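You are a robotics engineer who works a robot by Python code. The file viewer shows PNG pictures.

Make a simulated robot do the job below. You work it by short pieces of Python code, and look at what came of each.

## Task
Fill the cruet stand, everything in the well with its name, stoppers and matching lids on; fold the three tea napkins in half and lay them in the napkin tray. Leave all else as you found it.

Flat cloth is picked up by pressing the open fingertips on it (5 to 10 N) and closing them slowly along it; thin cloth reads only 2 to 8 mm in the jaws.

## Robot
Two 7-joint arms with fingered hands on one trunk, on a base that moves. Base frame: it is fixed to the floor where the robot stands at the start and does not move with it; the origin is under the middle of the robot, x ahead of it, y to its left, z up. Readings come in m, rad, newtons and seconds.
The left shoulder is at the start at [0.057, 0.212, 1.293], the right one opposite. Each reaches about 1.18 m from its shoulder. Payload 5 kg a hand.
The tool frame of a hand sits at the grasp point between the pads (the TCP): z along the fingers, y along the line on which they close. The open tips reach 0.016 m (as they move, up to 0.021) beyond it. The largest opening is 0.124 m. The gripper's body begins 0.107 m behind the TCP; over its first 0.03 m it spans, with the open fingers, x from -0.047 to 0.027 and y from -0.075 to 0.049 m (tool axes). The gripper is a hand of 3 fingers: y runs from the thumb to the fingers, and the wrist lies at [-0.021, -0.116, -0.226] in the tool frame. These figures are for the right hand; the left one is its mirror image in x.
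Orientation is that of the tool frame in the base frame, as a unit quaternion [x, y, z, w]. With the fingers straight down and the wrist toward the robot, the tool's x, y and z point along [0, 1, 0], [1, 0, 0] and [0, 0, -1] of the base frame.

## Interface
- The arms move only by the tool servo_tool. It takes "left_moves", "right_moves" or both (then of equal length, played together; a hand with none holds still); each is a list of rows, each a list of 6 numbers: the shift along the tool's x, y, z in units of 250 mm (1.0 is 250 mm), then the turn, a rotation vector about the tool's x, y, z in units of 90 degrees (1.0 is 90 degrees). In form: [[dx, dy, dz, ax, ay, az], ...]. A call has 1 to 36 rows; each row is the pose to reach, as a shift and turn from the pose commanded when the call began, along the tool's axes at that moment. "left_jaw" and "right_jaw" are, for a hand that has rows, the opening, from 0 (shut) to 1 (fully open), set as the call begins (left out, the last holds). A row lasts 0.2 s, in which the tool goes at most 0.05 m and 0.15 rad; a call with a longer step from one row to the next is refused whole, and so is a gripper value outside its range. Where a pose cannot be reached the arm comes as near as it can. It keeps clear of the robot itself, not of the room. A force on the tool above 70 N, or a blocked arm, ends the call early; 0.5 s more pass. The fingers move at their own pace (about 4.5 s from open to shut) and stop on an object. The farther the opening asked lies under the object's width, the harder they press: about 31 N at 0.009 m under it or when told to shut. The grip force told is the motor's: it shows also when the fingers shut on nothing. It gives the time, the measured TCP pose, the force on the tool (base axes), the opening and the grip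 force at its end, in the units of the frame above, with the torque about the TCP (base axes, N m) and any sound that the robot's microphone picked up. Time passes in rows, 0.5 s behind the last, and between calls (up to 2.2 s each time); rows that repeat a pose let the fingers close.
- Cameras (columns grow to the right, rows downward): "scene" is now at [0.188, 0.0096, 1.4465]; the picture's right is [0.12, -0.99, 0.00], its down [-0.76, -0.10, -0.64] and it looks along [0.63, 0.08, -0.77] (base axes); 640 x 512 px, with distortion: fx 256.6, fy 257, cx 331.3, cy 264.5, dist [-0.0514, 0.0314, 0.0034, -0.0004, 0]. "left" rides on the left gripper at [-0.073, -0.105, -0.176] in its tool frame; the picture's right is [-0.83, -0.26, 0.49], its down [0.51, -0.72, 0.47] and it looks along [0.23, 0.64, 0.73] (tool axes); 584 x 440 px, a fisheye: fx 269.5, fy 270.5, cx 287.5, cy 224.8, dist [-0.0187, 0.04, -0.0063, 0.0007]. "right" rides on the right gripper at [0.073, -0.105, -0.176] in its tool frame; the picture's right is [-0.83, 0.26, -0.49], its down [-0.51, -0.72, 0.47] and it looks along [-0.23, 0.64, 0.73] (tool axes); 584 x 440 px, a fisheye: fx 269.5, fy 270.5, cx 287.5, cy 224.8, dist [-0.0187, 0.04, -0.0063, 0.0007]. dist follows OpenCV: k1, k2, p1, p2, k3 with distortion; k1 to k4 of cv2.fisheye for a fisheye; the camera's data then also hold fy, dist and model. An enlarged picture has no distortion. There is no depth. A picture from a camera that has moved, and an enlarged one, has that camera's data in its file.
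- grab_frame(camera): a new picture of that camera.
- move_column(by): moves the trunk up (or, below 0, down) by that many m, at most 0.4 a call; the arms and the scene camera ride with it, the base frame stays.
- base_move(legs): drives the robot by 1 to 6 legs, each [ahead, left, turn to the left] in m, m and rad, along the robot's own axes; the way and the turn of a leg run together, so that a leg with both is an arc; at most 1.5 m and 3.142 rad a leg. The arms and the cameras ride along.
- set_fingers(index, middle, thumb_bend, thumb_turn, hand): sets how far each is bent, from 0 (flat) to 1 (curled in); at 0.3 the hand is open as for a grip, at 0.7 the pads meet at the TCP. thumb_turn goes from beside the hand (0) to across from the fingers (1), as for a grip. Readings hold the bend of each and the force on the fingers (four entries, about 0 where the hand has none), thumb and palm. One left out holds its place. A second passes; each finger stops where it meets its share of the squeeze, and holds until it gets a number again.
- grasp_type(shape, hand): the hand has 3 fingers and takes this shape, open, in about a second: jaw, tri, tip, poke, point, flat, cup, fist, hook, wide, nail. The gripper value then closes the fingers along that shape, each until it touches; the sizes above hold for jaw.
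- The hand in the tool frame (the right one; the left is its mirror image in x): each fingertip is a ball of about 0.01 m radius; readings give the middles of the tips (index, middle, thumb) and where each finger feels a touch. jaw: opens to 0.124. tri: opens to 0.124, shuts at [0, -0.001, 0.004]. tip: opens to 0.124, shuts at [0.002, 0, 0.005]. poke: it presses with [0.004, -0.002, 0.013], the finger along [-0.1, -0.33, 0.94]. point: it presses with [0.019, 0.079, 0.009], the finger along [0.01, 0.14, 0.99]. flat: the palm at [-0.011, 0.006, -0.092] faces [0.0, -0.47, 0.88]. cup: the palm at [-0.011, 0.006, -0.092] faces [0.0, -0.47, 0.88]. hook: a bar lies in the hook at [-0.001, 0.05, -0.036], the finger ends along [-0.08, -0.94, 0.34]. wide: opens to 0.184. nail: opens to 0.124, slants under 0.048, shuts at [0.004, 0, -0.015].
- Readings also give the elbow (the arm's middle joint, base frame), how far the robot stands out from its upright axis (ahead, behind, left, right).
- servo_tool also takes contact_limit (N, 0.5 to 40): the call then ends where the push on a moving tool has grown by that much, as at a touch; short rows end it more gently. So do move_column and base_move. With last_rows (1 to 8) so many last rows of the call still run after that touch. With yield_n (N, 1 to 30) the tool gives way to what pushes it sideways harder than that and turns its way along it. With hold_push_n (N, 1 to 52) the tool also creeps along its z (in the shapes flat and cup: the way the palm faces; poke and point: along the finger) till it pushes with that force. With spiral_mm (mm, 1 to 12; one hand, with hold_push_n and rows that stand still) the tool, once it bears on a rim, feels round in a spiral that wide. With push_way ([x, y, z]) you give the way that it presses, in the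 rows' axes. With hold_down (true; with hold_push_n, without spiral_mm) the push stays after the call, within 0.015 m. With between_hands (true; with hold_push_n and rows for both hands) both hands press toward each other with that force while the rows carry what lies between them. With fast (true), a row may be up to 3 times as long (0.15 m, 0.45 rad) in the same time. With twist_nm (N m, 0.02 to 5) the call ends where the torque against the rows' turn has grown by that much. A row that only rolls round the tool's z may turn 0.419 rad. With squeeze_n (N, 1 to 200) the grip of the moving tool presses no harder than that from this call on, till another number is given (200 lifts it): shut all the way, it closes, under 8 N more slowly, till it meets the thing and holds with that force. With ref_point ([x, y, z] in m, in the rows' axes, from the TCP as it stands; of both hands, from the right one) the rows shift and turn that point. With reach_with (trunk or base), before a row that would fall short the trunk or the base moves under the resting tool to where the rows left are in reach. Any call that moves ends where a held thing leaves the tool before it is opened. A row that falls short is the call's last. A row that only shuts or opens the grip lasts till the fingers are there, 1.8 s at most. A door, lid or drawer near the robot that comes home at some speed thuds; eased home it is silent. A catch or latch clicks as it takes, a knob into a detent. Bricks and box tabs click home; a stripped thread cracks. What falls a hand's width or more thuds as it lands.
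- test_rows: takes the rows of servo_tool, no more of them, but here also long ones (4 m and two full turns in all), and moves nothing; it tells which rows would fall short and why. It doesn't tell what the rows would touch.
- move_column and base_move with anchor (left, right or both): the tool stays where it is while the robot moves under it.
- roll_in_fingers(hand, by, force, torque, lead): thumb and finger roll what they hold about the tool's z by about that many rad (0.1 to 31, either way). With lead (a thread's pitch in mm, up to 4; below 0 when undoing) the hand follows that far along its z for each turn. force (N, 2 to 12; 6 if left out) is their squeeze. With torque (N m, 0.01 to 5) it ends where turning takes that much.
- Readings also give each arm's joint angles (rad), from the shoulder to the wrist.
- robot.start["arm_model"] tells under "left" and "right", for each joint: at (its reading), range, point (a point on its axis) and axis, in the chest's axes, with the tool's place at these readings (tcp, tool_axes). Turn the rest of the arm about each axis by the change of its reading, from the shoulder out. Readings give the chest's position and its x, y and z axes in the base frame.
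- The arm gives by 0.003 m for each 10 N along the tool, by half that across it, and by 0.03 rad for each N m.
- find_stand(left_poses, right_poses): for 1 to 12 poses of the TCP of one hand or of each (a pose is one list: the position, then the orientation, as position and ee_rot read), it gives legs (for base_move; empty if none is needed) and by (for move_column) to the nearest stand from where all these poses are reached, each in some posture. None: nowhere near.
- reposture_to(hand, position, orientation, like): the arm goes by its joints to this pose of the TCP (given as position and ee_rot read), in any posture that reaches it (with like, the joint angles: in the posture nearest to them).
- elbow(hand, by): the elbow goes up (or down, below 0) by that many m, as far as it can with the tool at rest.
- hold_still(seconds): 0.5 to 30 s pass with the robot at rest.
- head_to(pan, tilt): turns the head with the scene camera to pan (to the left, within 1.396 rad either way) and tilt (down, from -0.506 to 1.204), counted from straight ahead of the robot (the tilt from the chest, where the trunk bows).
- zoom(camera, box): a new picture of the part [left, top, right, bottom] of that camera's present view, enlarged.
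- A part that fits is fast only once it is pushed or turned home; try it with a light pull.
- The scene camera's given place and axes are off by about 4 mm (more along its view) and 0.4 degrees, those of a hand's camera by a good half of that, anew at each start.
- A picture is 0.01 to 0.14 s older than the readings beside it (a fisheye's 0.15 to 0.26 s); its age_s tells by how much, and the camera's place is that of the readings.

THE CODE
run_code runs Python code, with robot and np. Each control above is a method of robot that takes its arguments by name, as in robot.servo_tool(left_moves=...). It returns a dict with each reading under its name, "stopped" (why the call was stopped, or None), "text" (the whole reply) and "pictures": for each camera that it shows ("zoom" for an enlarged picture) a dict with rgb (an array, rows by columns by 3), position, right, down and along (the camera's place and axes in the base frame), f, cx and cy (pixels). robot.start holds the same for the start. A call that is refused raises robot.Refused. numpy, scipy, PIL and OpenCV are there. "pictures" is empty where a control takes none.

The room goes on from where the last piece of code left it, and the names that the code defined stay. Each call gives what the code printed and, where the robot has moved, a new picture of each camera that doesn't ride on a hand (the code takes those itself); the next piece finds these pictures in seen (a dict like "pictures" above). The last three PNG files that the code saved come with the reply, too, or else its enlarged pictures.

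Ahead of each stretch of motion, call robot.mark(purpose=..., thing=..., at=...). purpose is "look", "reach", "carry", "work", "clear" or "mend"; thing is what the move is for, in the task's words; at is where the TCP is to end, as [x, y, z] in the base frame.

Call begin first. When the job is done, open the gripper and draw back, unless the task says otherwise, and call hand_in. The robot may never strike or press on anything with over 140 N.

Request:
begin()

```text
The code runs in /workdir/runs/start0.
time: 0.0
left_position: [0.6368, 0.1566, 0.9343]
left_ee_rot: [0.706, 0.708, -0.003, 0.003]
left_wrist_force: [0.0, 0.0, 0.0]
left_ft_torque: [0.0, 0.0, 0.0]
left_gripper_width: 0.1235
left_grasp_force: 0.1
left_shape: jaw
left_bend: [0.3, 0.3, 0.3, 0.97]
left_finger forces: [0.1, 0.0, 0.1, 0.0, 0.0, 0.1]
left_fingertips: [[-0.0093, 0.0712, 0.0042], [0.0164, 0.071, 0.0054], [0.0003, -0.0716, 0.0021]]
left_joint angles: [0.721, 0.37, -0.321, 2.196, 0.244, -1.768, 0.485]
left_elbow: [0.2381, 0.375, 0.88]
right_position: [0.656, -0.3492, 0.985]
right_ee_rot: [0.705, 0.709, -0.003, -0.002]
right_wrist_force: [0.0, 0.0, 0.0]
right_ft_torque: [0.0, 0.0, 0.0]
right_gripper_width: 0.1238
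right_grasp_force: 0.0
right_shape: jaw
right_bend: [0.3, 0.3, 0.3, 0.97]
right_finger forces: [0.0, 0.0, 0.0, 0.1, 0.0, 0.1]
right_fingertips: [[0.0092, 0.0715, 0.004], [-0.0162, 0.0723, 0.0044], [-0.0009, -0.0719, 0.0028]]
right_joint angles: [0.86, 1.066, -0.435, 2.112, -2.323, 1.377, -2.456]
right_elbow: [0.198, -0.6227, 1.091]
trunk travel left (down, up): [-0.483, 0.081]
robot x, y, heading: [0.0021, -0.0018, 0.001]
stands out: [0.75, 0.26, 0.46, 0.72]
chest position: [0.0383, 0.0002, 1.3007]
chest axes: [[0.9273, 0.0, -0.3742], [0.0, 1.0, 0.0], [0.3742, 0.0, 0.9273]]
head pan, tilt: [0.124, 0.88]
at 0 s; pictures: scene
```

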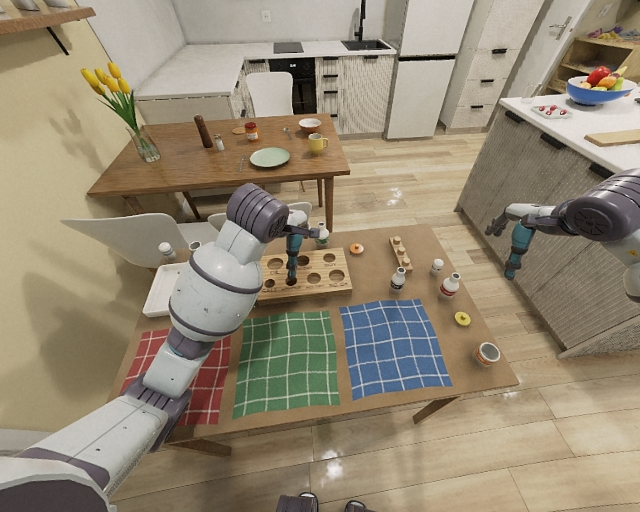

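```python
import numpy as np, cv2, json
from PIL import Image
print(robot.start.keys())
print({k:v for k,v in robot.start['pictures']['scene'].items() if k!='rgb'})
print(robot.start['arm_model'])
def save(p,name,scale=1):
    im=Image.fromarray(p['rgb'])
    if scale!=1: im=im.resize((int(im.width*scale),int(im.height*scale)),Image.LANCZOS)
    im.save(name)
L=robot.grab_frame(camera='left'); R=robot.grab_frame(camera='right')
print(L.keys())
save(L['pictures']['left'],'l.png',1.5); save(R['pictures']['right'],'r.png',1.5)
print({k:v for k,v in L['pictures']['left'].items() if k!='rgb'})
Z=robot.zoom(camera='scene',box=[240,200,520,424])
print({k:(v if k!='rgb' else v.shape) for k,v in Z['pictures']['zoom'].items()})
save(Z['pictures']['zoom'],'z.png')
```

```text
dict_keys(['stopped', 'text', 'time', 'left_position', 'left_ee_rot', 'left_wrist_force', 'left_ft_torque', 'left_gripper_width', 'left_grasp_force', 'left_shape', 'left_bend', 'left_finger forces', 'left_fingertips', 'left_joint angles', 'left_elbow', 'right_position', 'right_ee_rot', 'right_wrist_force', 'right_ft_torque', 'right_gripper_width', 'right_grasp_force', 'right_shape', 'right_bend', 'right_finger forces', 'right_fingertips', 'right_joint angles', 'right_elbow', 'trunk travel left (down, up)', 'robot x, y, heading', 'stands out', 'chest position', 'chest axes', 'head pan, tilt', 'pictures', 'arm_model'])
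{'position': array([0.188 , 0.0096, 1.4465]), 'right': array([ 0.1238, -0.9923,  0.    ]), 'down': array([-0.7642, -0.0953, -0.6379]), 'along': array([ 0.633 ,  0.079 , -0.7701]), 'f': 256.6, 'cx': 331.3, 'cy': 264.5, 'fy': 257.0, 'dist': array([-0.0514,  0.0314,  0.0034, -0.0004,  0.    ]), 'model': 'radial', 'age_s': 0.056}
{'left': {'at': [0.72134, 0.37088, -0.32184, 2.1958, 0.24417, -1.76767, 0.4852], 'range': [[-1.15192, 2.96706], [-0.40143, 2.56563], [-2.56563, 2.56563], [0.03491, 2.51327], [-2.86234, 2.86234], [-2.00713, 2.00713], [-3.00197, 3.00197]], 'point': [[0.02, 0.1279, 0.0], [0.02, 0.2117, 0.0], [0.1083, 0.2637, -0.1005], [0.3427, 0.3745, -0.3154], [0.4166, 0.3151, -0.2047], [0.5004, 0.1797, 0.0499], [0.5476, 0.1793, 0.0215]], 'axis': [[0.0, -1.0, 0.0], [0.7509, 0.0, 0.6604], [-0.6155, -0.3624, 0.6999], [-0.0105, -0.8842, -0.4671], [-0.279, 0.4511, -0.8477], [-0.2422, -0.8873, -0.3924], [-0.8567, 0.0058, 0.5157]], 'slides': [False, False, False, False, False, False, False], 'tcp': [0.6921, 0.1566, -0.1158], 'tool_axes': [[0.0019, 1.0, -0.0081], [0.9275, 0.0013, 0.3738], [0.3738, -0.0082, -0.9275]]}, 'right': {'at': [0.86115, 1.06692, -0.43441, 2.1115, -2.32268, 1.37724, -2.45638], 'range': [[-1.15192, 2.96706], [-0.40143, 2.56563], [-2.56563, 2.56563], [0.03491, 2.51327], [-2.86234, 2.86234], [-2.00713, 2.00713], [-3.00197, 3.00197]], 'point': [[0.02, -0.128, 0.0], [0.02, -0.2117, 0.0], [0.0726, -0.3374, -0.0452], [0.2265, -0.6234, -0.1344], [0.3327, -0.5583, -0.0587], [0.5002, -0.3706, 0.1053], [0.5472, -0.3705, 0.0766]], 'axis': [[0.0, -1.0, 0.0], [-0.6516, 0.0, -0.7586], [0.3663, -0.8757, -0.3146], [-0.3284, -0.438, 0.8368], [0.5579, 0.625, 0.546], [-0.3323, 0.7711, -0.543], [0.8536, 0.001, -0.5209]], 'slides': [False, False, False, False, False, False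, False], 'tcp': [0.6908, -0.3492, -0.0618], 'tool_axes': [[-0.0034, 1.0, -0.0037], [0.9297, 0.0045, 0.3682], [0.3682, -0.0021, -0.9297]]}}
dict_keys(['stopped', 'text', 'taken', 'pictures'])
{'position': array([0.5325, 0.0847, 1.1108]), 'right': array([-0.2614, -0.834 , -0.4859]), 'down': array([-0.7227,  0.5028, -0.4743]), 'along': array([ 0.6398,  0.2271, -0.7342]), 'f': 269.5, 'cx': 287.5, 'cy': 224.8, 'fy': 270.5, 'dist': array([-0.0187,  0.04  , -0.0063,  0.0007]), 'model': 'fisheye', 'age_s': 0.187}
{'position': array([0.188 , 0.0096, 1.4465]), 'right': array([ 0.1238, -0.9923,  0.    ]), 'down': array([-0.7642, -0.0953, -0.6379]), 'along': array([ 0.633 ,  0.079 , -0.7701]), 'f': 575.0, 'cx': 207.3, 'cy': 149.8, 'age_s': 0.056, 'rgb': (512, 640, 3)}
at 0 s; pictures: l.png, r.png, z.png
```

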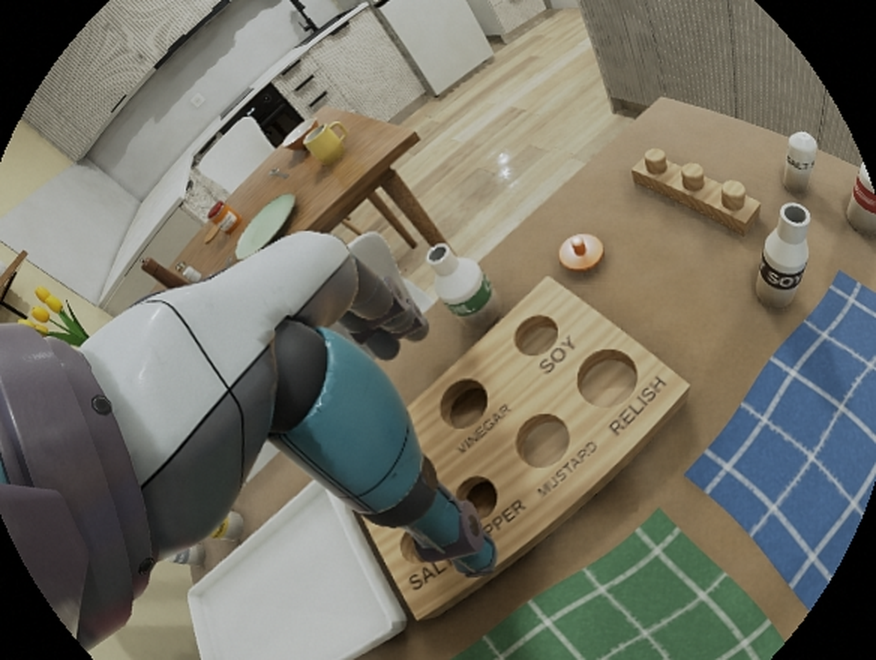

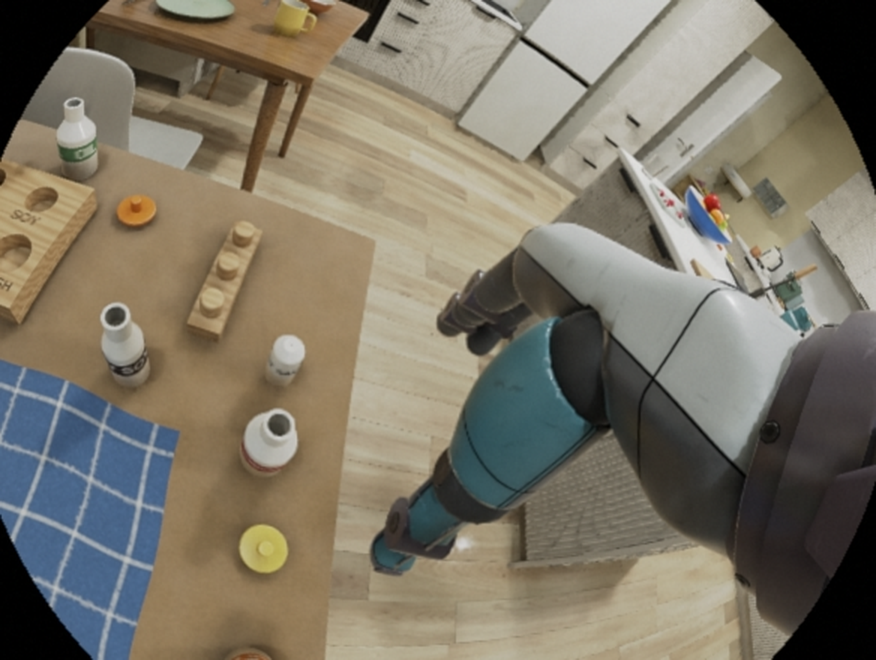

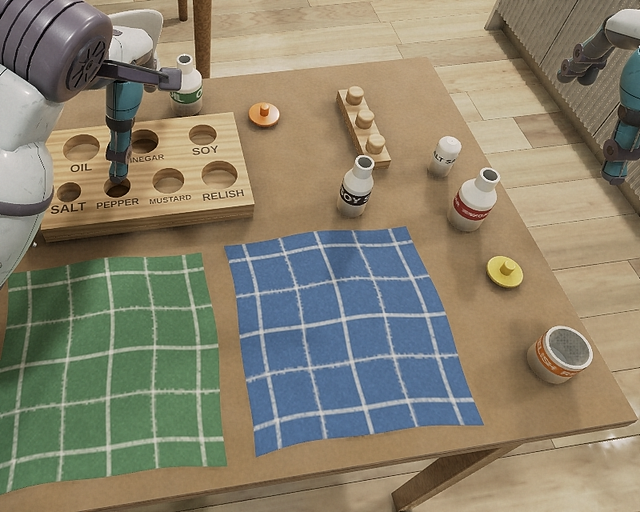

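```python
def zoom(cam,box,name):
    Z=robot.zoom(camera=cam,box=box)['pictures']['zoom']
    save(Z,name); return Z
z1=zoom('scene',[380,225,480,305],'z1.png')
z2=zoom('scene',[425,295,525,375],'z2.png')
z3=zoom('scene',[125,225,235,313],'z3.png')
```

```text
at 0 s; pictures: z1.png, z2.png, z3.png
```

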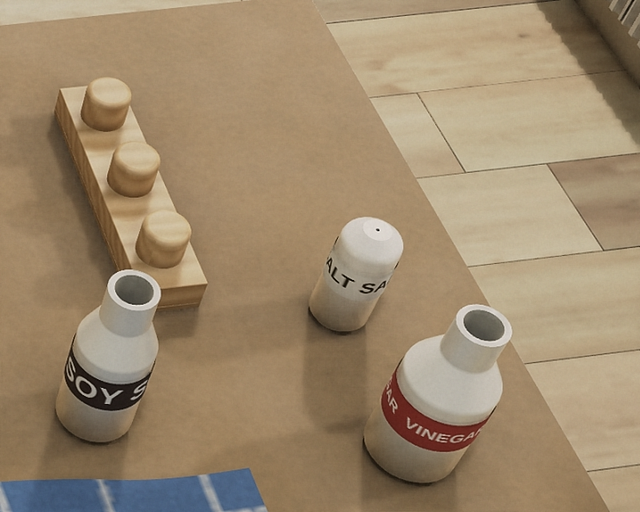

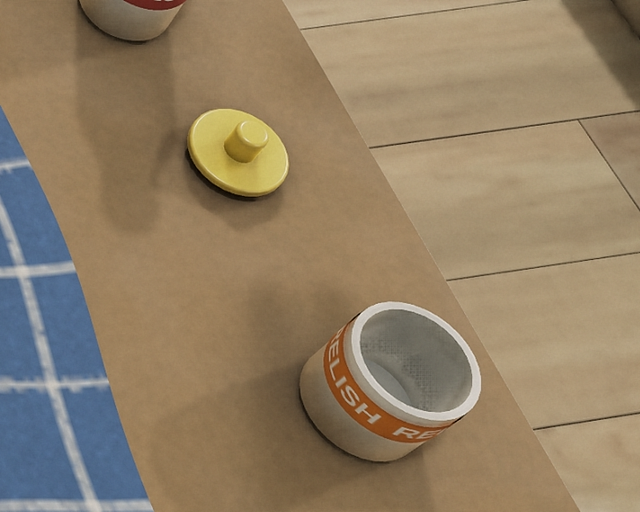

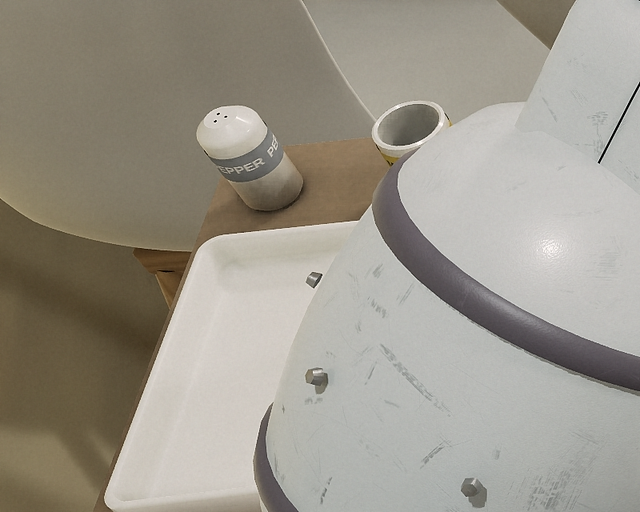

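```python
z4=zoom('scene',[255,215,375,311],'z4.png')
z5=zoom('left',[90,290,290,440],'z5.png')
z6=zoom('scene',[100,290,260,440],'z6.png')
```

```text
at 0 s; pictures: z4.png, z5.png, z6.png
```

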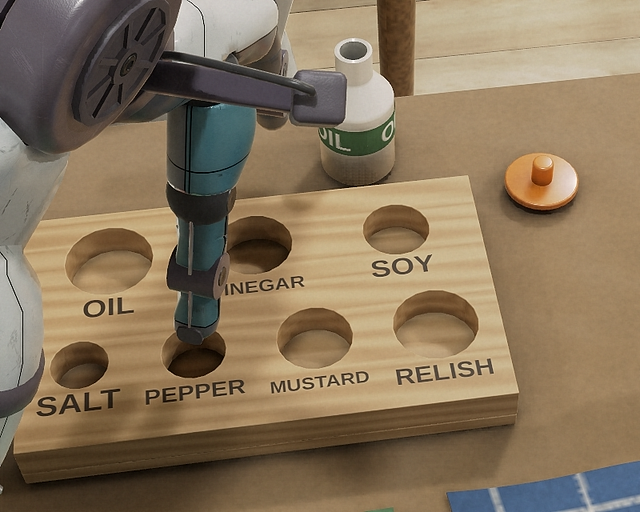

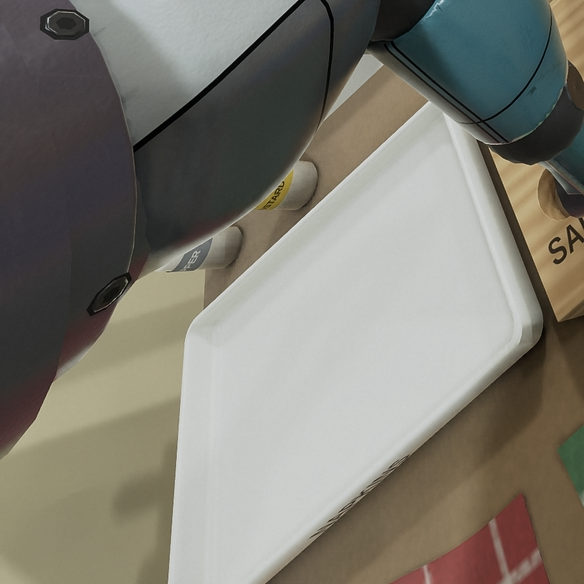

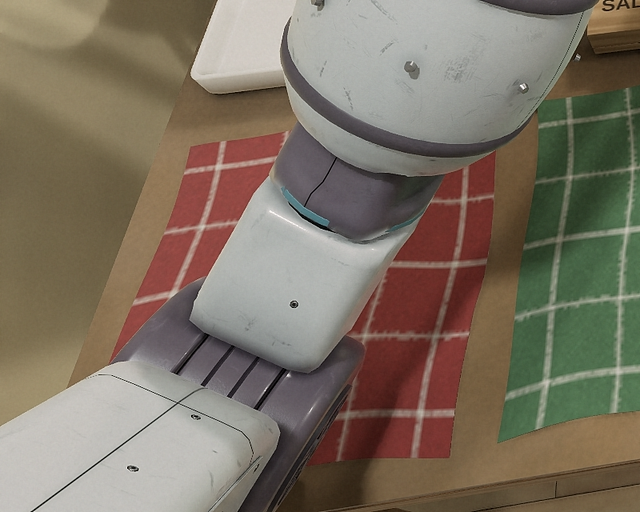

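```python
from scipy.spatial.transform import Rotation as Rot
from scipy.optimize import least_squares
def ray(p,u,v):
    f=p['f']; fy=p.get('fy',f)
    m=p.get('model',None)
    if m=='fisheye':
        K=np.array([[f,0,p['cx']],[0,fy,p['cy']],[0,0,1.]])
        x,y=cv2.fisheye.undistortPoints(np.array([[[u,v]]],float),K,np.array(p['dist'],float))[0,0]
    elif m=='radial':
        K=np.array([[f,0,p['cx']],[0,fy,p['cy']],[0,0,1.]])
        x,y=cv2.undistortPointsIter(np.array([[[u,v]]],float),K,np.array(p['dist'],float),None,None,(cv2.TERM_CRITERIA_COUNT|cv2.TERM_CRITERIA_EPS,50,1e-9))[0,0]
    else:
        x=(u-p['cx'])/f; y=(v-p['cy'])/fy
    d=x*np.array(p['right'])+y*np.array(p['down'])+np.array(p['along'])
    return np.array(p['position'],float), d/np.linalg.norm(d)
def proj(p,P):
    P=np.atleast_2d(np.array(P,float))-np.array(p['position'])
    c=np.stack([P@np.array(p['right']),P@np.array(p['down']),P@np.array(p['along'])],1)
    f=p['f']; fy=p.get('fy',f); m=p.get('model',None)
    if m=='fisheye':
        r=np.hypot(c[:,0],c[:,1]); th=np.arctan2(r,c[:,2]); k=p['dist']
        td=th*(1+k[0]*th**2+k[1]*th**4+k[2]*th**6+k[3]*th**8)
        x=c[:,0]/np.maximum(r,1e-9)*td; y=c[:,1]/np.maximum(r,1e-9)*td
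    elif m=='radial':
        x=c[:,0]/c[:,2]; y=c[:,1]/c[:,2]; k1,k2,p1,p2,k3=p['dist']; r2=x*x+y*y
        s=1+k1*r2+k2*r2**2+k3*r2**3
        x,y=x*s+2*p1*x*y+p2*(r2+2*x*x), y*s+p1*(r2+2*y*y)+2*p2*x*y
    else:
        x=c[:,0]/c[:,2]; y=c[:,1]/c[:,2]
    return np.stack([f*x+p['cx'],fy*y+p['cy']],1)
def onz(p,u,v,z):
    o,d=ray(p,u,v); return o+d*(z-o[2])/d[2]
def tri(*obs):
    A=np.zeros((3,3)); b=np.zeros(3); rs=[]
    for p,u,v in obs:
        o,d=ray(p,u,v); M=np.eye(3)-np.outer(d,d); A+=M; b+=M@o; rs.append((o,M))
    X=np.linalg.solve(A,b)
    return X.round(4),[round(float(np.linalg.norm(M@(X-o))),4) for o,M in rs]
np.set_printoptions(precision=4,suppress=True)
zr1=zoom('right',[50,130,230,310],'zr1.png')
zl1=zoom('left',[400,60,584,244],'zl1.png')
zl2=zoom('left',[250,160,480,420],'zl2.png')
for z in (zr1,zl1,zl2): print(z['rgb'].shape,z['f'])
```

```text
(584, 584, 3) 555.6
(584, 584, 3) 257.9
(584, 584, 3) 416.0
at 0 s; pictures: zr1.png, zl1.png, zl2.png
```

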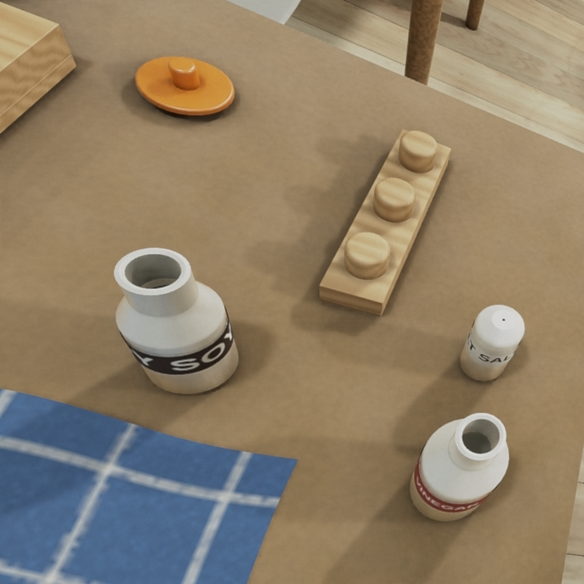

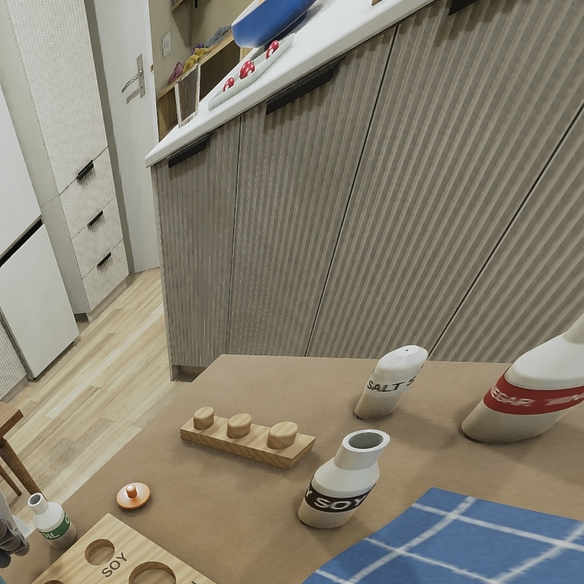

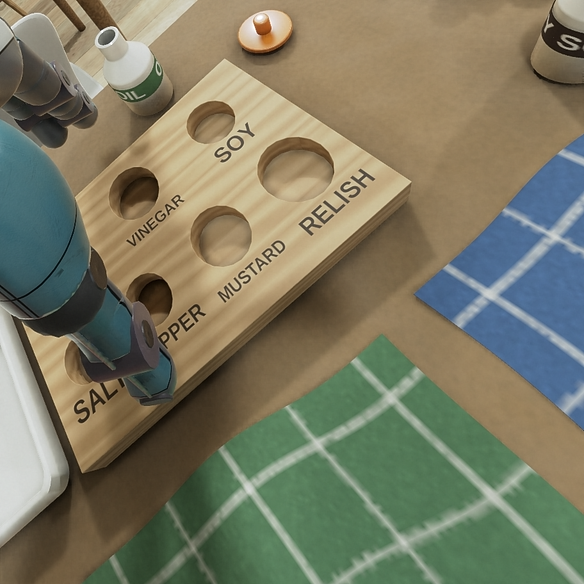

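```python
Z0=Z['pictures']['zoom']; L0=L['pictures']['left']; R0=R['pictures']['right']; S0=robot.start['pictures']['scene']
print('salt',tri((z1,378,230),(zr1,504,320),(zl1,408,350)))
print('soy',tri((z1,133,290),(zr1,153,271),(zl1,366,440)))
print('vin',tri((z1,484,325),(zr1,480,436)))
print('blue FR',tri((z1,249,468),(zr1,297,460),(zl1,432,487)))
print('blue FL',tri((z4,447,492),(zl2,415,296)))
print('green FR',tri((Z0,201,252),(zl2,383,334)))
print('orange knob',tri((z4,542,162),(zr1,182,65),(zl2,261,18)))
print('stand FR',tri((z4,468,176),(zl2,225,58)))
print('stand NR',tri((z4,519,394),(zl2,411,181),(zr1,0,0))[0] if 0 else tri((z4,519,394),(zl2,411,181)))
print('stand NL',tri((z4,14,454),(zl2,84,470)))
print('table FR',tri((Z0,427,57),(zl1,222,354),(R0,250,159.3)))
print('oil',tri((z4,353,50),(zl2,107,37),(R0,74/1.5,103/1.5)))
print('yellow knob',tri((z2,252,133),(R0,266/1.5,548/1.5)))
for n,a,b in [('soyw',(396,228),(211,122)),('relw',(436,323),(296,169)),('musw',(315,338),(221,236)),('vinw',(258,245),(134,193))]:
    print(n,tri((z4,*a),(zl2,*b)))
for a,b,c in [((108,91),(418,145),(205,411)),((136,156),(395,193),(240,417)),((166,226),(368,248),(284,427))]:
    print('stop',tri((z1,*a),(zr1,*b),(zl1,*c)))
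```

```text
salt (array([ 0.7333, -0.2567,  0.8488]), [0.0031, 0.0034, 0.002])
soy (array([ 0.6526, -0.1287,  0.8831]), [0.0022, 0.0029, 0.0017])
vin (array([ 0.6465, -0.2785,  0.8916]), [0.001, 0.001])
blue FR (array([ 0.6299, -0.2025,  0.7854]), [0.0024, 0.0036, 0.0027])
blue FL (array([0.5677, 0.0357, 0.7922]), [0.0007, 0.0007])
green FR (array([0.5561, 0.0636, 0.7907]), [0.0002, 0.0002])
orange knob (array([ 0.8033, -0.0005,  0.81  ]), [0.0033, 0.0033, 0.0011])
stand FR (array([0.7828, 0.0457, 0.8147]), [0.0018, 0.0018])
stand NR (array([0.6199, 0.0013, 0.8171]), [0.0007, 0.0007])
stand NL (array([0.5458, 0.2652, 0.8185]), [0.0021, 0.0021])
table FR (array([ 0.9838, -0.2688,  0.7826]), [0.0047, 0.0023, 0.0034])
oil (array([0.814 , 0.1223, 0.8818]), [0.0038, 0.0015, 0.0025])
yellow knob (array([ 0.5701, -0.3147,  0.8171]), [0.0004, 0.0004])
soyw (array([0.7167, 0.0838, 0.8352]), [0.0017, 0.0017])
relw (array([0.6553, 0.0524, 0.8275]), [0.0012, 0.0012])
musw (array([0.6359, 0.1181, 0.8291]), [0.0002, 0.0002])
vinw (array([0.6889, 0.1603, 0.8425]), [0.0005, 0.0005])
stop (array([ 0.84  , -0.1365,  0.8231]), [0.0037, 0.0047, 0.0017])
stop (array([ 0.7935, -0.1495,  0.8236]), [0.0026, 0.005, 0.0029])
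stop (array([ 0.7465, -0.1623,  0.823 ]), [0.0025, 0.004, 0.0023])
at 0 s; pictures: none, as the robot has not moved
```

```python
def ortho(p,z,x0,x1,y0,y1,res=0.001,grid=0.05):
    xs=np.arange(x1,x0,-res); ys=np.arange(y1,y0,-res)
    X,Y=np.meshgrid(xs,ys,indexing='ij')
    P=np.stack([X.ravel(),Y.ravel(),np.full(X.size,z)],1)
    uv=proj(p,P).astype(np.float32)
    im=cv2.remap(p['rgb'],uv[:,0].reshape(X.shape),uv[:,1].reshape(X.shape),cv2.INTER_CUBIC)
    im=im.copy()
    if grid:
        ov=im.copy()
        for x in np.arange(np.ceil(x0/grid)*grid,x1,grid):
            r=int(round((x1-x)/res)); cv2.line(ov,(0,r),(im.shape[1],r),(255,255,0),1); cv2.putText(im,'%.2f'%x,(2,r-2),0,0.4,(255,0,0),1); cv2.putText(ov,'%.2f'%x,(2,r-2),0,0.4,(255,0,0),1)
        for y in np.arange(np.ceil(y0/grid)*grid,y1,grid):
            c=int(round((y1-y)/res)); cv2.line(ov,(c,0),(c,im.shape[0]),(255,255,0),1); cv2.putText(im,'%.2f'%y,(c+2,12),0,0.4,(255,0,0),1); cv2.putText(ov,'%.2f'%y,(c+2,12),0,0.4,(255,0,0),1)
        im=cv2.addWeighted(im,0.7,ov,0.3,0)
    return im
zz=robot.zoom(camera='scene',box=[100,180,540,470])['pictures']['zoom']
Image.fromarray(ortho(zz,0.785,0.1,1.05,-0.55,0.7)).save('o.png')
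Image.fromarray(ortho(z4,0.817,0.5,0.85,-0.05,0.35,0.0004)).save('o2.png')
Image.fromarray(ortho(zl2,0.817,0.5,0.85,-0.05,0.35,0.0004)).save('o3.png')
```

```text
at 0 s; pictures: o.png, o2.png, o3.png
```

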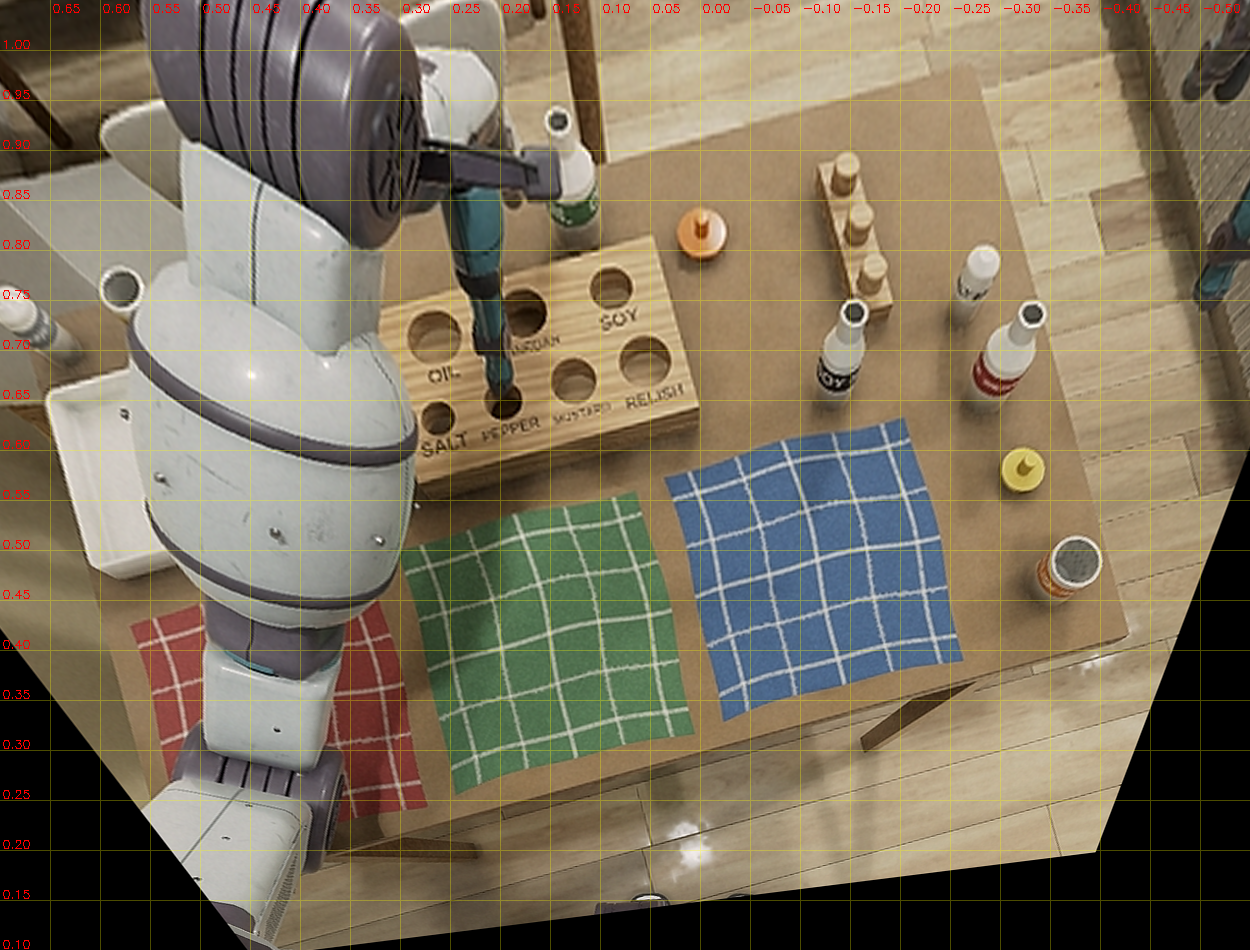

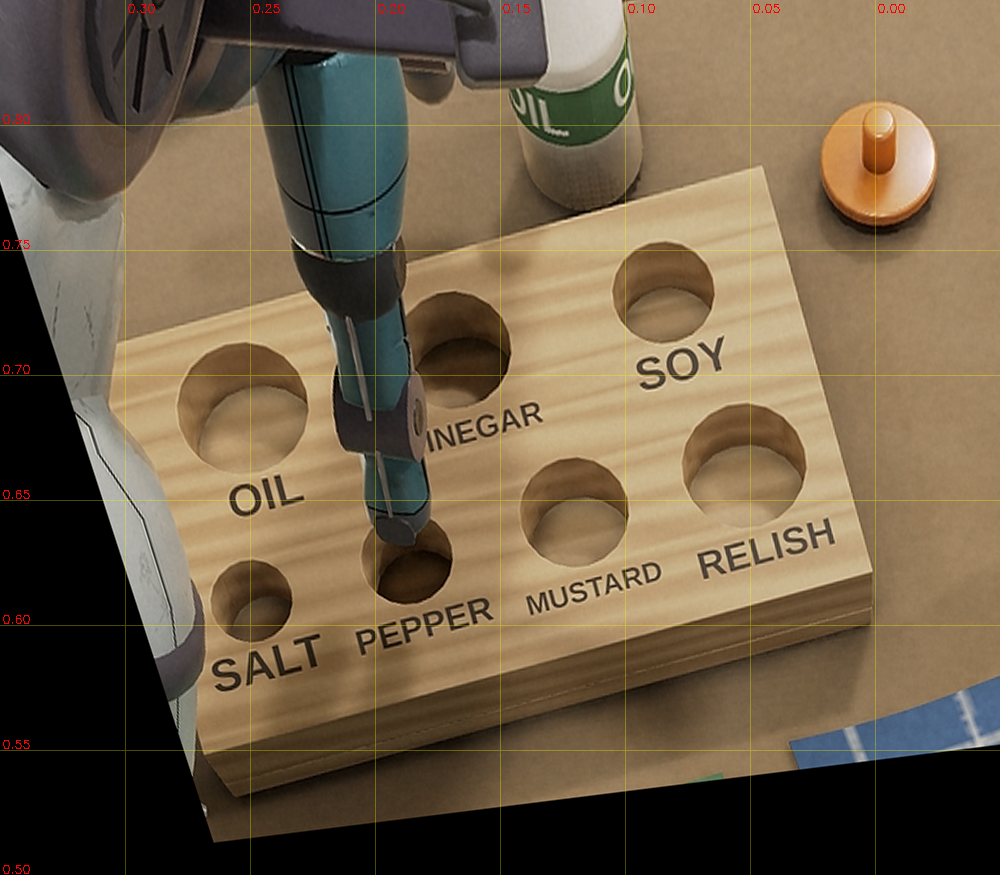

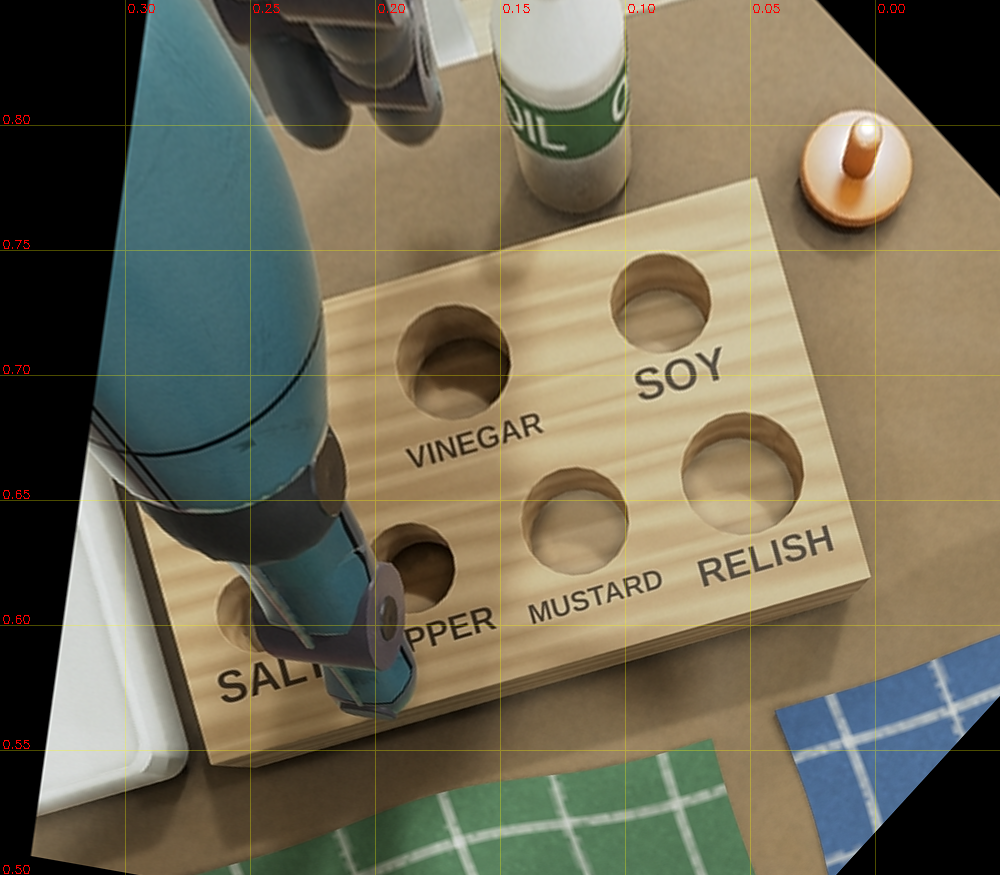

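```python
def zoom_at(cam,P,half,base=None):
    p=base if base is not None else robot.grab_frame(camera=cam)['pictures'][cam]
    u,v=proj(p,P)[0]
    H,W=p['rgb'].shape[:2]
    a=1.25 if cam=='scene' else 1.0
    l=int(round(np.clip(u-half*a,0,W-2*half*a))); t=int(round(np.clip(v-half,0,H-2*half)))
    return robot.zoom(camera=cam,box=[l,t,int(l+2*half*a),int(t+2*half)])['pictures']['zoom']
def montage(ims,name,cols=2):
    ims=[i['rgb'] if isinstance(i,dict) else i for i in ims]
    h=max(i.shape[0] for i in ims); w=max(i.shape[1] for i in ims)
    rows=(len(ims)+cols-1)//cols
    M=np.zeros((rows*h,cols*w,3),np.uint8)
    for k,i in enumerate(ims): M[(k//cols)*h:(k//cols)*h+i.shape[0],(k%cols)*w:(k%cols)*w+i.shape[1]]=i
    Image.fromarray(M).save(name)
a1=zoom_at('scene',[0.803,0,0.80],20,S0); a2=zoom_at('right',[0.803,0,0.80],25,R0)
a3=zoom_at('scene',[0.57,-0.315,0.80],20,S0); a4=zoom_at('right',[0.57,-0.315,0.80],30,R0)
montage([a1,a2,a3,a4],'m1.png')
a5=zoom_at('scene',[0.79,-0.15,0.81],24,S0); a6=zoom_at('right',[0.79,-0.15,0.81],45,R0)
a7=zoom_at('left',[0.79,-0.15,0.81],50,L0); a8=zoom_at('scene',[0.47,-0.36,0.81],20,S0)
montage([a5,a6,a7,a8],'m2.png')
print([a['f'] for a in (a1,a2,a3,a4,a5,a6,a7,a8)])
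for uv in [(0,430),(45,432),(10,450)]: print(onz(S0,*uv,0.0), onz(S0,*uv,0.08))
for uv in [(560,355),(457,210),(640,340)]: print(onz(S0,*uv,0.0))
r=robot.test_rows(left_moves=[[1.4,0,0.3,0,0,0]]); print(r)
```

```text
[3267.5, 1455.8, 3181.4, 1581.9, 2697.0, 1215.1, 750.3, 3176.2]
[0.1911 1.5822 0.    ] [0.1909 1.4952 0.08  ]
[0.1937 1.3803 0.    ] [0.1934 1.3045 0.08  ]
[ 0.1281  1.4654 -0.    ] [0.1314 1.3849 0.08  ]
[ 0.8754 -1.2333  0.    ]
[ 2.155 -0.891  0.   ]
[ 1.0383 -1.7284  0.    ]
{'stopped': None, 'text': 'every row is in reach\nleft fingertips at the last pose, as now bent (base frame): [[0.707, 0.497, 0.853], [0.707, 0.522, 0.851], [0.564, 0.506, 0.855]]', 'every row is in reach': '', 'left fingertips at the last pose, as now bent (base frame)': [[0.707, 0.497, 0.853], [0.707, 0.522, 0.851], [0.564, 0.506, 0.855]], 'pictures': {}}
at 0 s; pictures: scene, m1.png, m2.png
```

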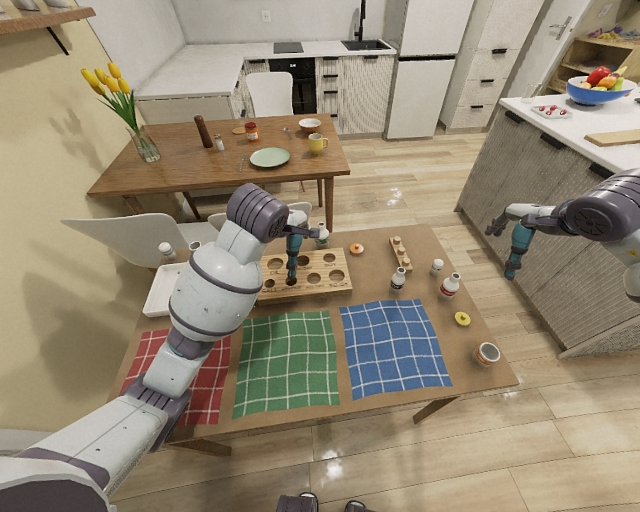

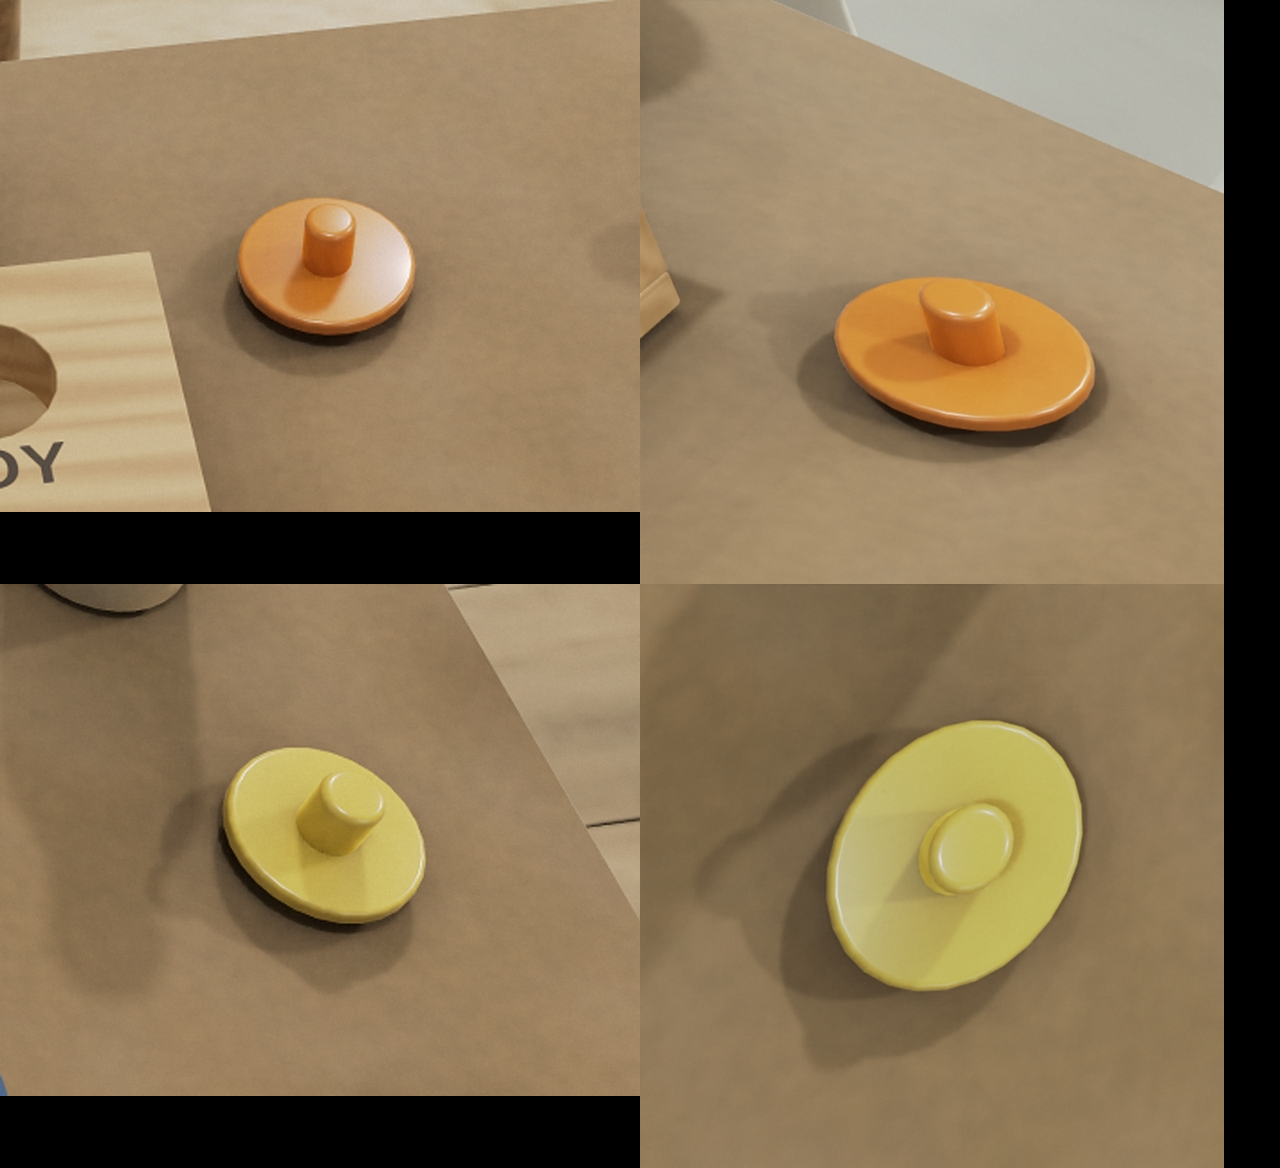

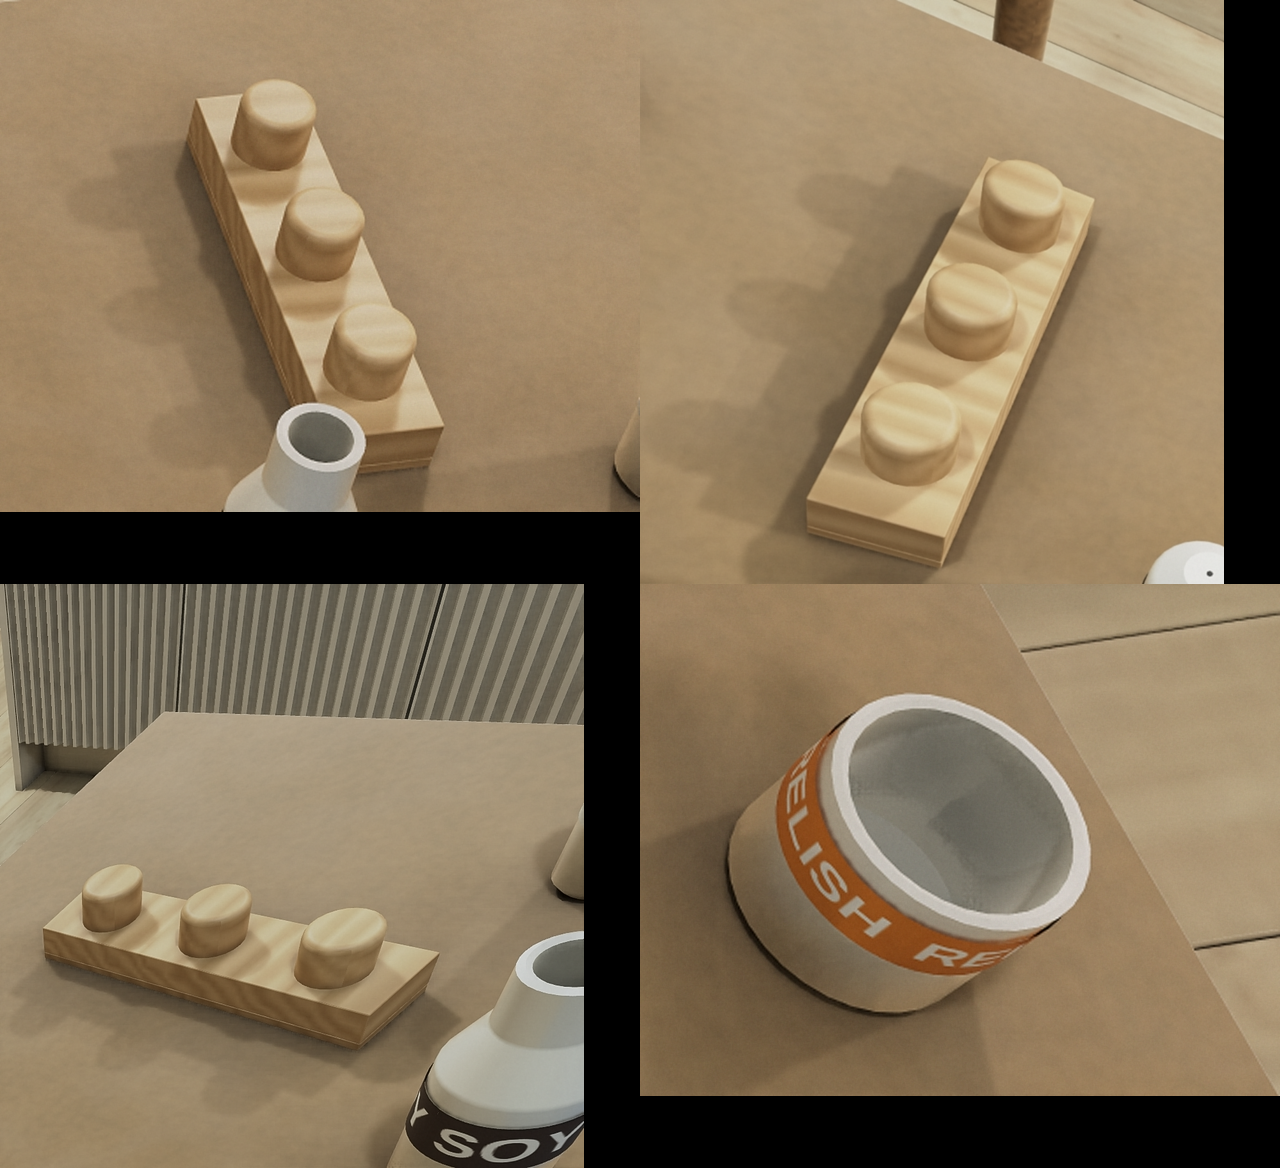

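```python
from scipy.ndimage import map_coordinates, gaussian_filter, gaussian_filter1d
def circ(c,r,a0=0,a1=360,n=48,p=None):
    # angles measured from the direction toward the camera when p is given
    b=0 if p is None else np.arctan2(p['position'][1]-c[1],p['position'][0]-c[0])
    a=b+np.radians(np.linspace(a0,a1,n,endpoint=(a1-a0)<360))
    P=np.stack([c[0]+r*np.cos(a),c[1]+r*np.sin(a),np.full(n,c[2])],1)
    T=np.stack([-np.sin(a),np.cos(a),0*a],1)
    return P,T
def seg(A,B,n=12):
    A=np.array(A,float);B=np.array(B,float); t=np.linspace(0,1,n)[:,None]
    return A+(B-A)*t, np.tile((B-A)/np.linalg.norm(B-A),(n,1))
def sil(p,c,r,z0,z1,n=10,sides=(1,-1)):
    d=np.array(p['position'][:2])-np.array(c[:2]); b=np.arctan2(d[1],d[0]); h=np.arccos(r/np.linalg.norm(d))
    return [seg([c[0]+r*np.cos(b+s*h),c[1]+r*np.sin(b+s*h),z0],[c[0]+r*np.cos(b+s*h),c[1]+r*np.sin(b+s*h),z1],n) for s in sides]
def cat(cs): return np.concatenate([c[0] for c in cs]),np.concatenate([c[1] for c in cs])
def blurred(p):
    if '_b' not in p: p['_b']=gaussian_filter(p['rgb'].astype(np.float32),(1.0,1.0,0))
    return p['_b']
def search(p,P,T,rng_m,thr=2.0):
    uv=proj(p,P); t=proj(p,P+T*1e-4)-uv; t/=np.linalg.norm(t,axis=1)[:,None]+1e-12
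    n=np.stack([-t[:,1],t[:,0]],1)
    dep=np.median((P-p['position'])@p['along']); R=max(2.5,rng_m*p['f']/dep)
    s=np.arange(-R-1,R+1.01,0.25); im=blurred(p); H,W=im.shape[:2]
    prof=0
    for k in (-1.5,0,1.5):
        q=uv[:,None,:]+n[:,None,:]*s[None,:,None]+k*t[:,None,:]
        prof=prof+np.stack([map_coordinates(im[:,:,c],[q[:,:,1],q[:,:,0]],order=1,mode='nearest') for c in range(3)],2)/3
    g=np.linalg.norm(gaussian_filter1d(prof,2,axis=1,order=1),axis=2)*4
    gw=g*np.exp(-0.5*(s/(R*0.9))**2)[None]
    i=gw.argmax(1); ok=(g[np.arange(len(i)),i]>thr)&(uv[:,0]>2)&(uv[:,0]<W-3)&(uv[:,1]>2)&(uv[:,1]<H-3)&(i>1)&(i<len(s)-2)
    return uv+n*s[i][:,None],n,ok,dep/p['f']
def efit(model,x0,pics,rngs=(0.003,0.002,0.001,0.0007),prior=None,verbose=True):
    x=np.array(x0,float); xi=x.copy()
    for rg in rngs:
        obs=[search(p,*cat(model(x,p)),rg) for p in pics]
        def res(x):
            o=[(((proj(p,cat(model(x,p))[0])-m)*n).sum(1)*sc*1000)[ok] for p,(m,n,ok,sc) in zip(pics,obs)]
            if prior is not None: o.append((x-xi)/np.array(prior)*0.3)
            return np.concatenate(o)
        s=least_squares(res,x,loss='cauchy',f_scale=max(0.2,rg*200),x_scale=0.001); x=s.x
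    if verbose: print('   fit',x.round(4),'med res mm %.2f'%np.median(np.abs(s.fun)),'n',len(s.fun))
    return x
def draw(p,cs,col=(0,255,0),im=None):
    im=p['rgb'].copy() if im is None else im
    for u,v in proj(p,cat(cs)[0]):
        if abs(u)<5000 and abs(v)<5000: cv2.circle(im,(int(round(u*8)),int(round(v*8))),9,col,-1,cv2.LINE_AA,3)
    return im
ZT=0.785; ZS=0.817
def o2xy(c,r): return [0.85-r*0.0004,0.35-c*0.0004]
w0={'oil':(o2xy(243,407),0.026),'vinegar':(o2xy(454,350),0.023),'soy':(o2xy(663,292),0.0203),'salt':(o2xy(252,601),0.0163),'pepper':(o2xy(407,558),0.0185),'mustard':(o2xy(575,512),0.0217),'relish':(o2xy(744,465),0.0247)}
wells={}; ims=[]
zs=robot.zoom(camera='scene',box=[255,238,360,310])['pictures']['zoom']
im=zs['rgb'].copy()
for k,(c,r) in w0.items():
    m=lambda x,p:[circ([x[0],x[1],ZS],x[2])]
    print(k); x=efit(m,[*c,r],[zs],rngs=(0.0015,0.001)); wells[k]=x; im=draw(zs,m(x,zs),im=im)
    m2=lambda y,p:[circ([x[0],x[1],y[0]],x[2],140,220,12,p)]
    y=efit(m2,[ZS-0.022],[zs],rngs=(0.003,0.0015)); im=draw(zs,m2(y,zs),(255,0,0),im=im)
Image.fromarray(im).save('w.png')
th=np.radians(15.3); U=np.array([np.cos(th),np.sin(th),0]); V=np.array([-np.sin(th),np.cos(th),0])
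for k,x in wells.items(): print(k,(x[:2]@U[:2]).round(4),(x[:2]@V[:2]).round(4),(2*x[2]).round(4))
```

```text
oil
   fit [0.6868 0.2529 0.0261] med res mm 0.05 n 48
   fit [0.7954] med res mm 0.03 n 12
vinegar
   fit [0.71   0.1688 0.0232] med res mm 0.09 n 44
   fit [0.796] med res mm 0.02 n 12
soy
   fit [0.7331 0.0847 0.0203] med res mm 0.01 n 48
   fit [0.7952] med res mm 0.02 n 12
salt
   fit [0.6097 0.2494 0.0163] med res mm 0.02 n 48
   fit [0.7955] med res mm 0.03 n 12
pepper
   fit [0.6269 0.1873 0.0182] med res mm 0.08 n 47
   fit [0.7958] med res mm 0.06 n 12
mustard
   fit [0.6452 0.1204 0.0217] med res mm 0.04 n 48
   fit [0.7952] med res mm 0.07 n 12
relish
   fit [0.6638 0.0525 0.0247] med res mm 0.03 n 48
   fit [0.7955] med res mm 0.07 n 12
oil 0.7292 0.0627 0.0522
vinegar 0.7294 -0.0245 0.0463
soy 0.7295 -0.1117 0.0405
salt 0.6539 0.0797 0.0325
pepper 0.6541 0.0152 0.0365
mustard 0.6541 -0.0542 0.0435
relish 0.6542 -0.1246 0.0494
at 0 s; pictures: w.png
```

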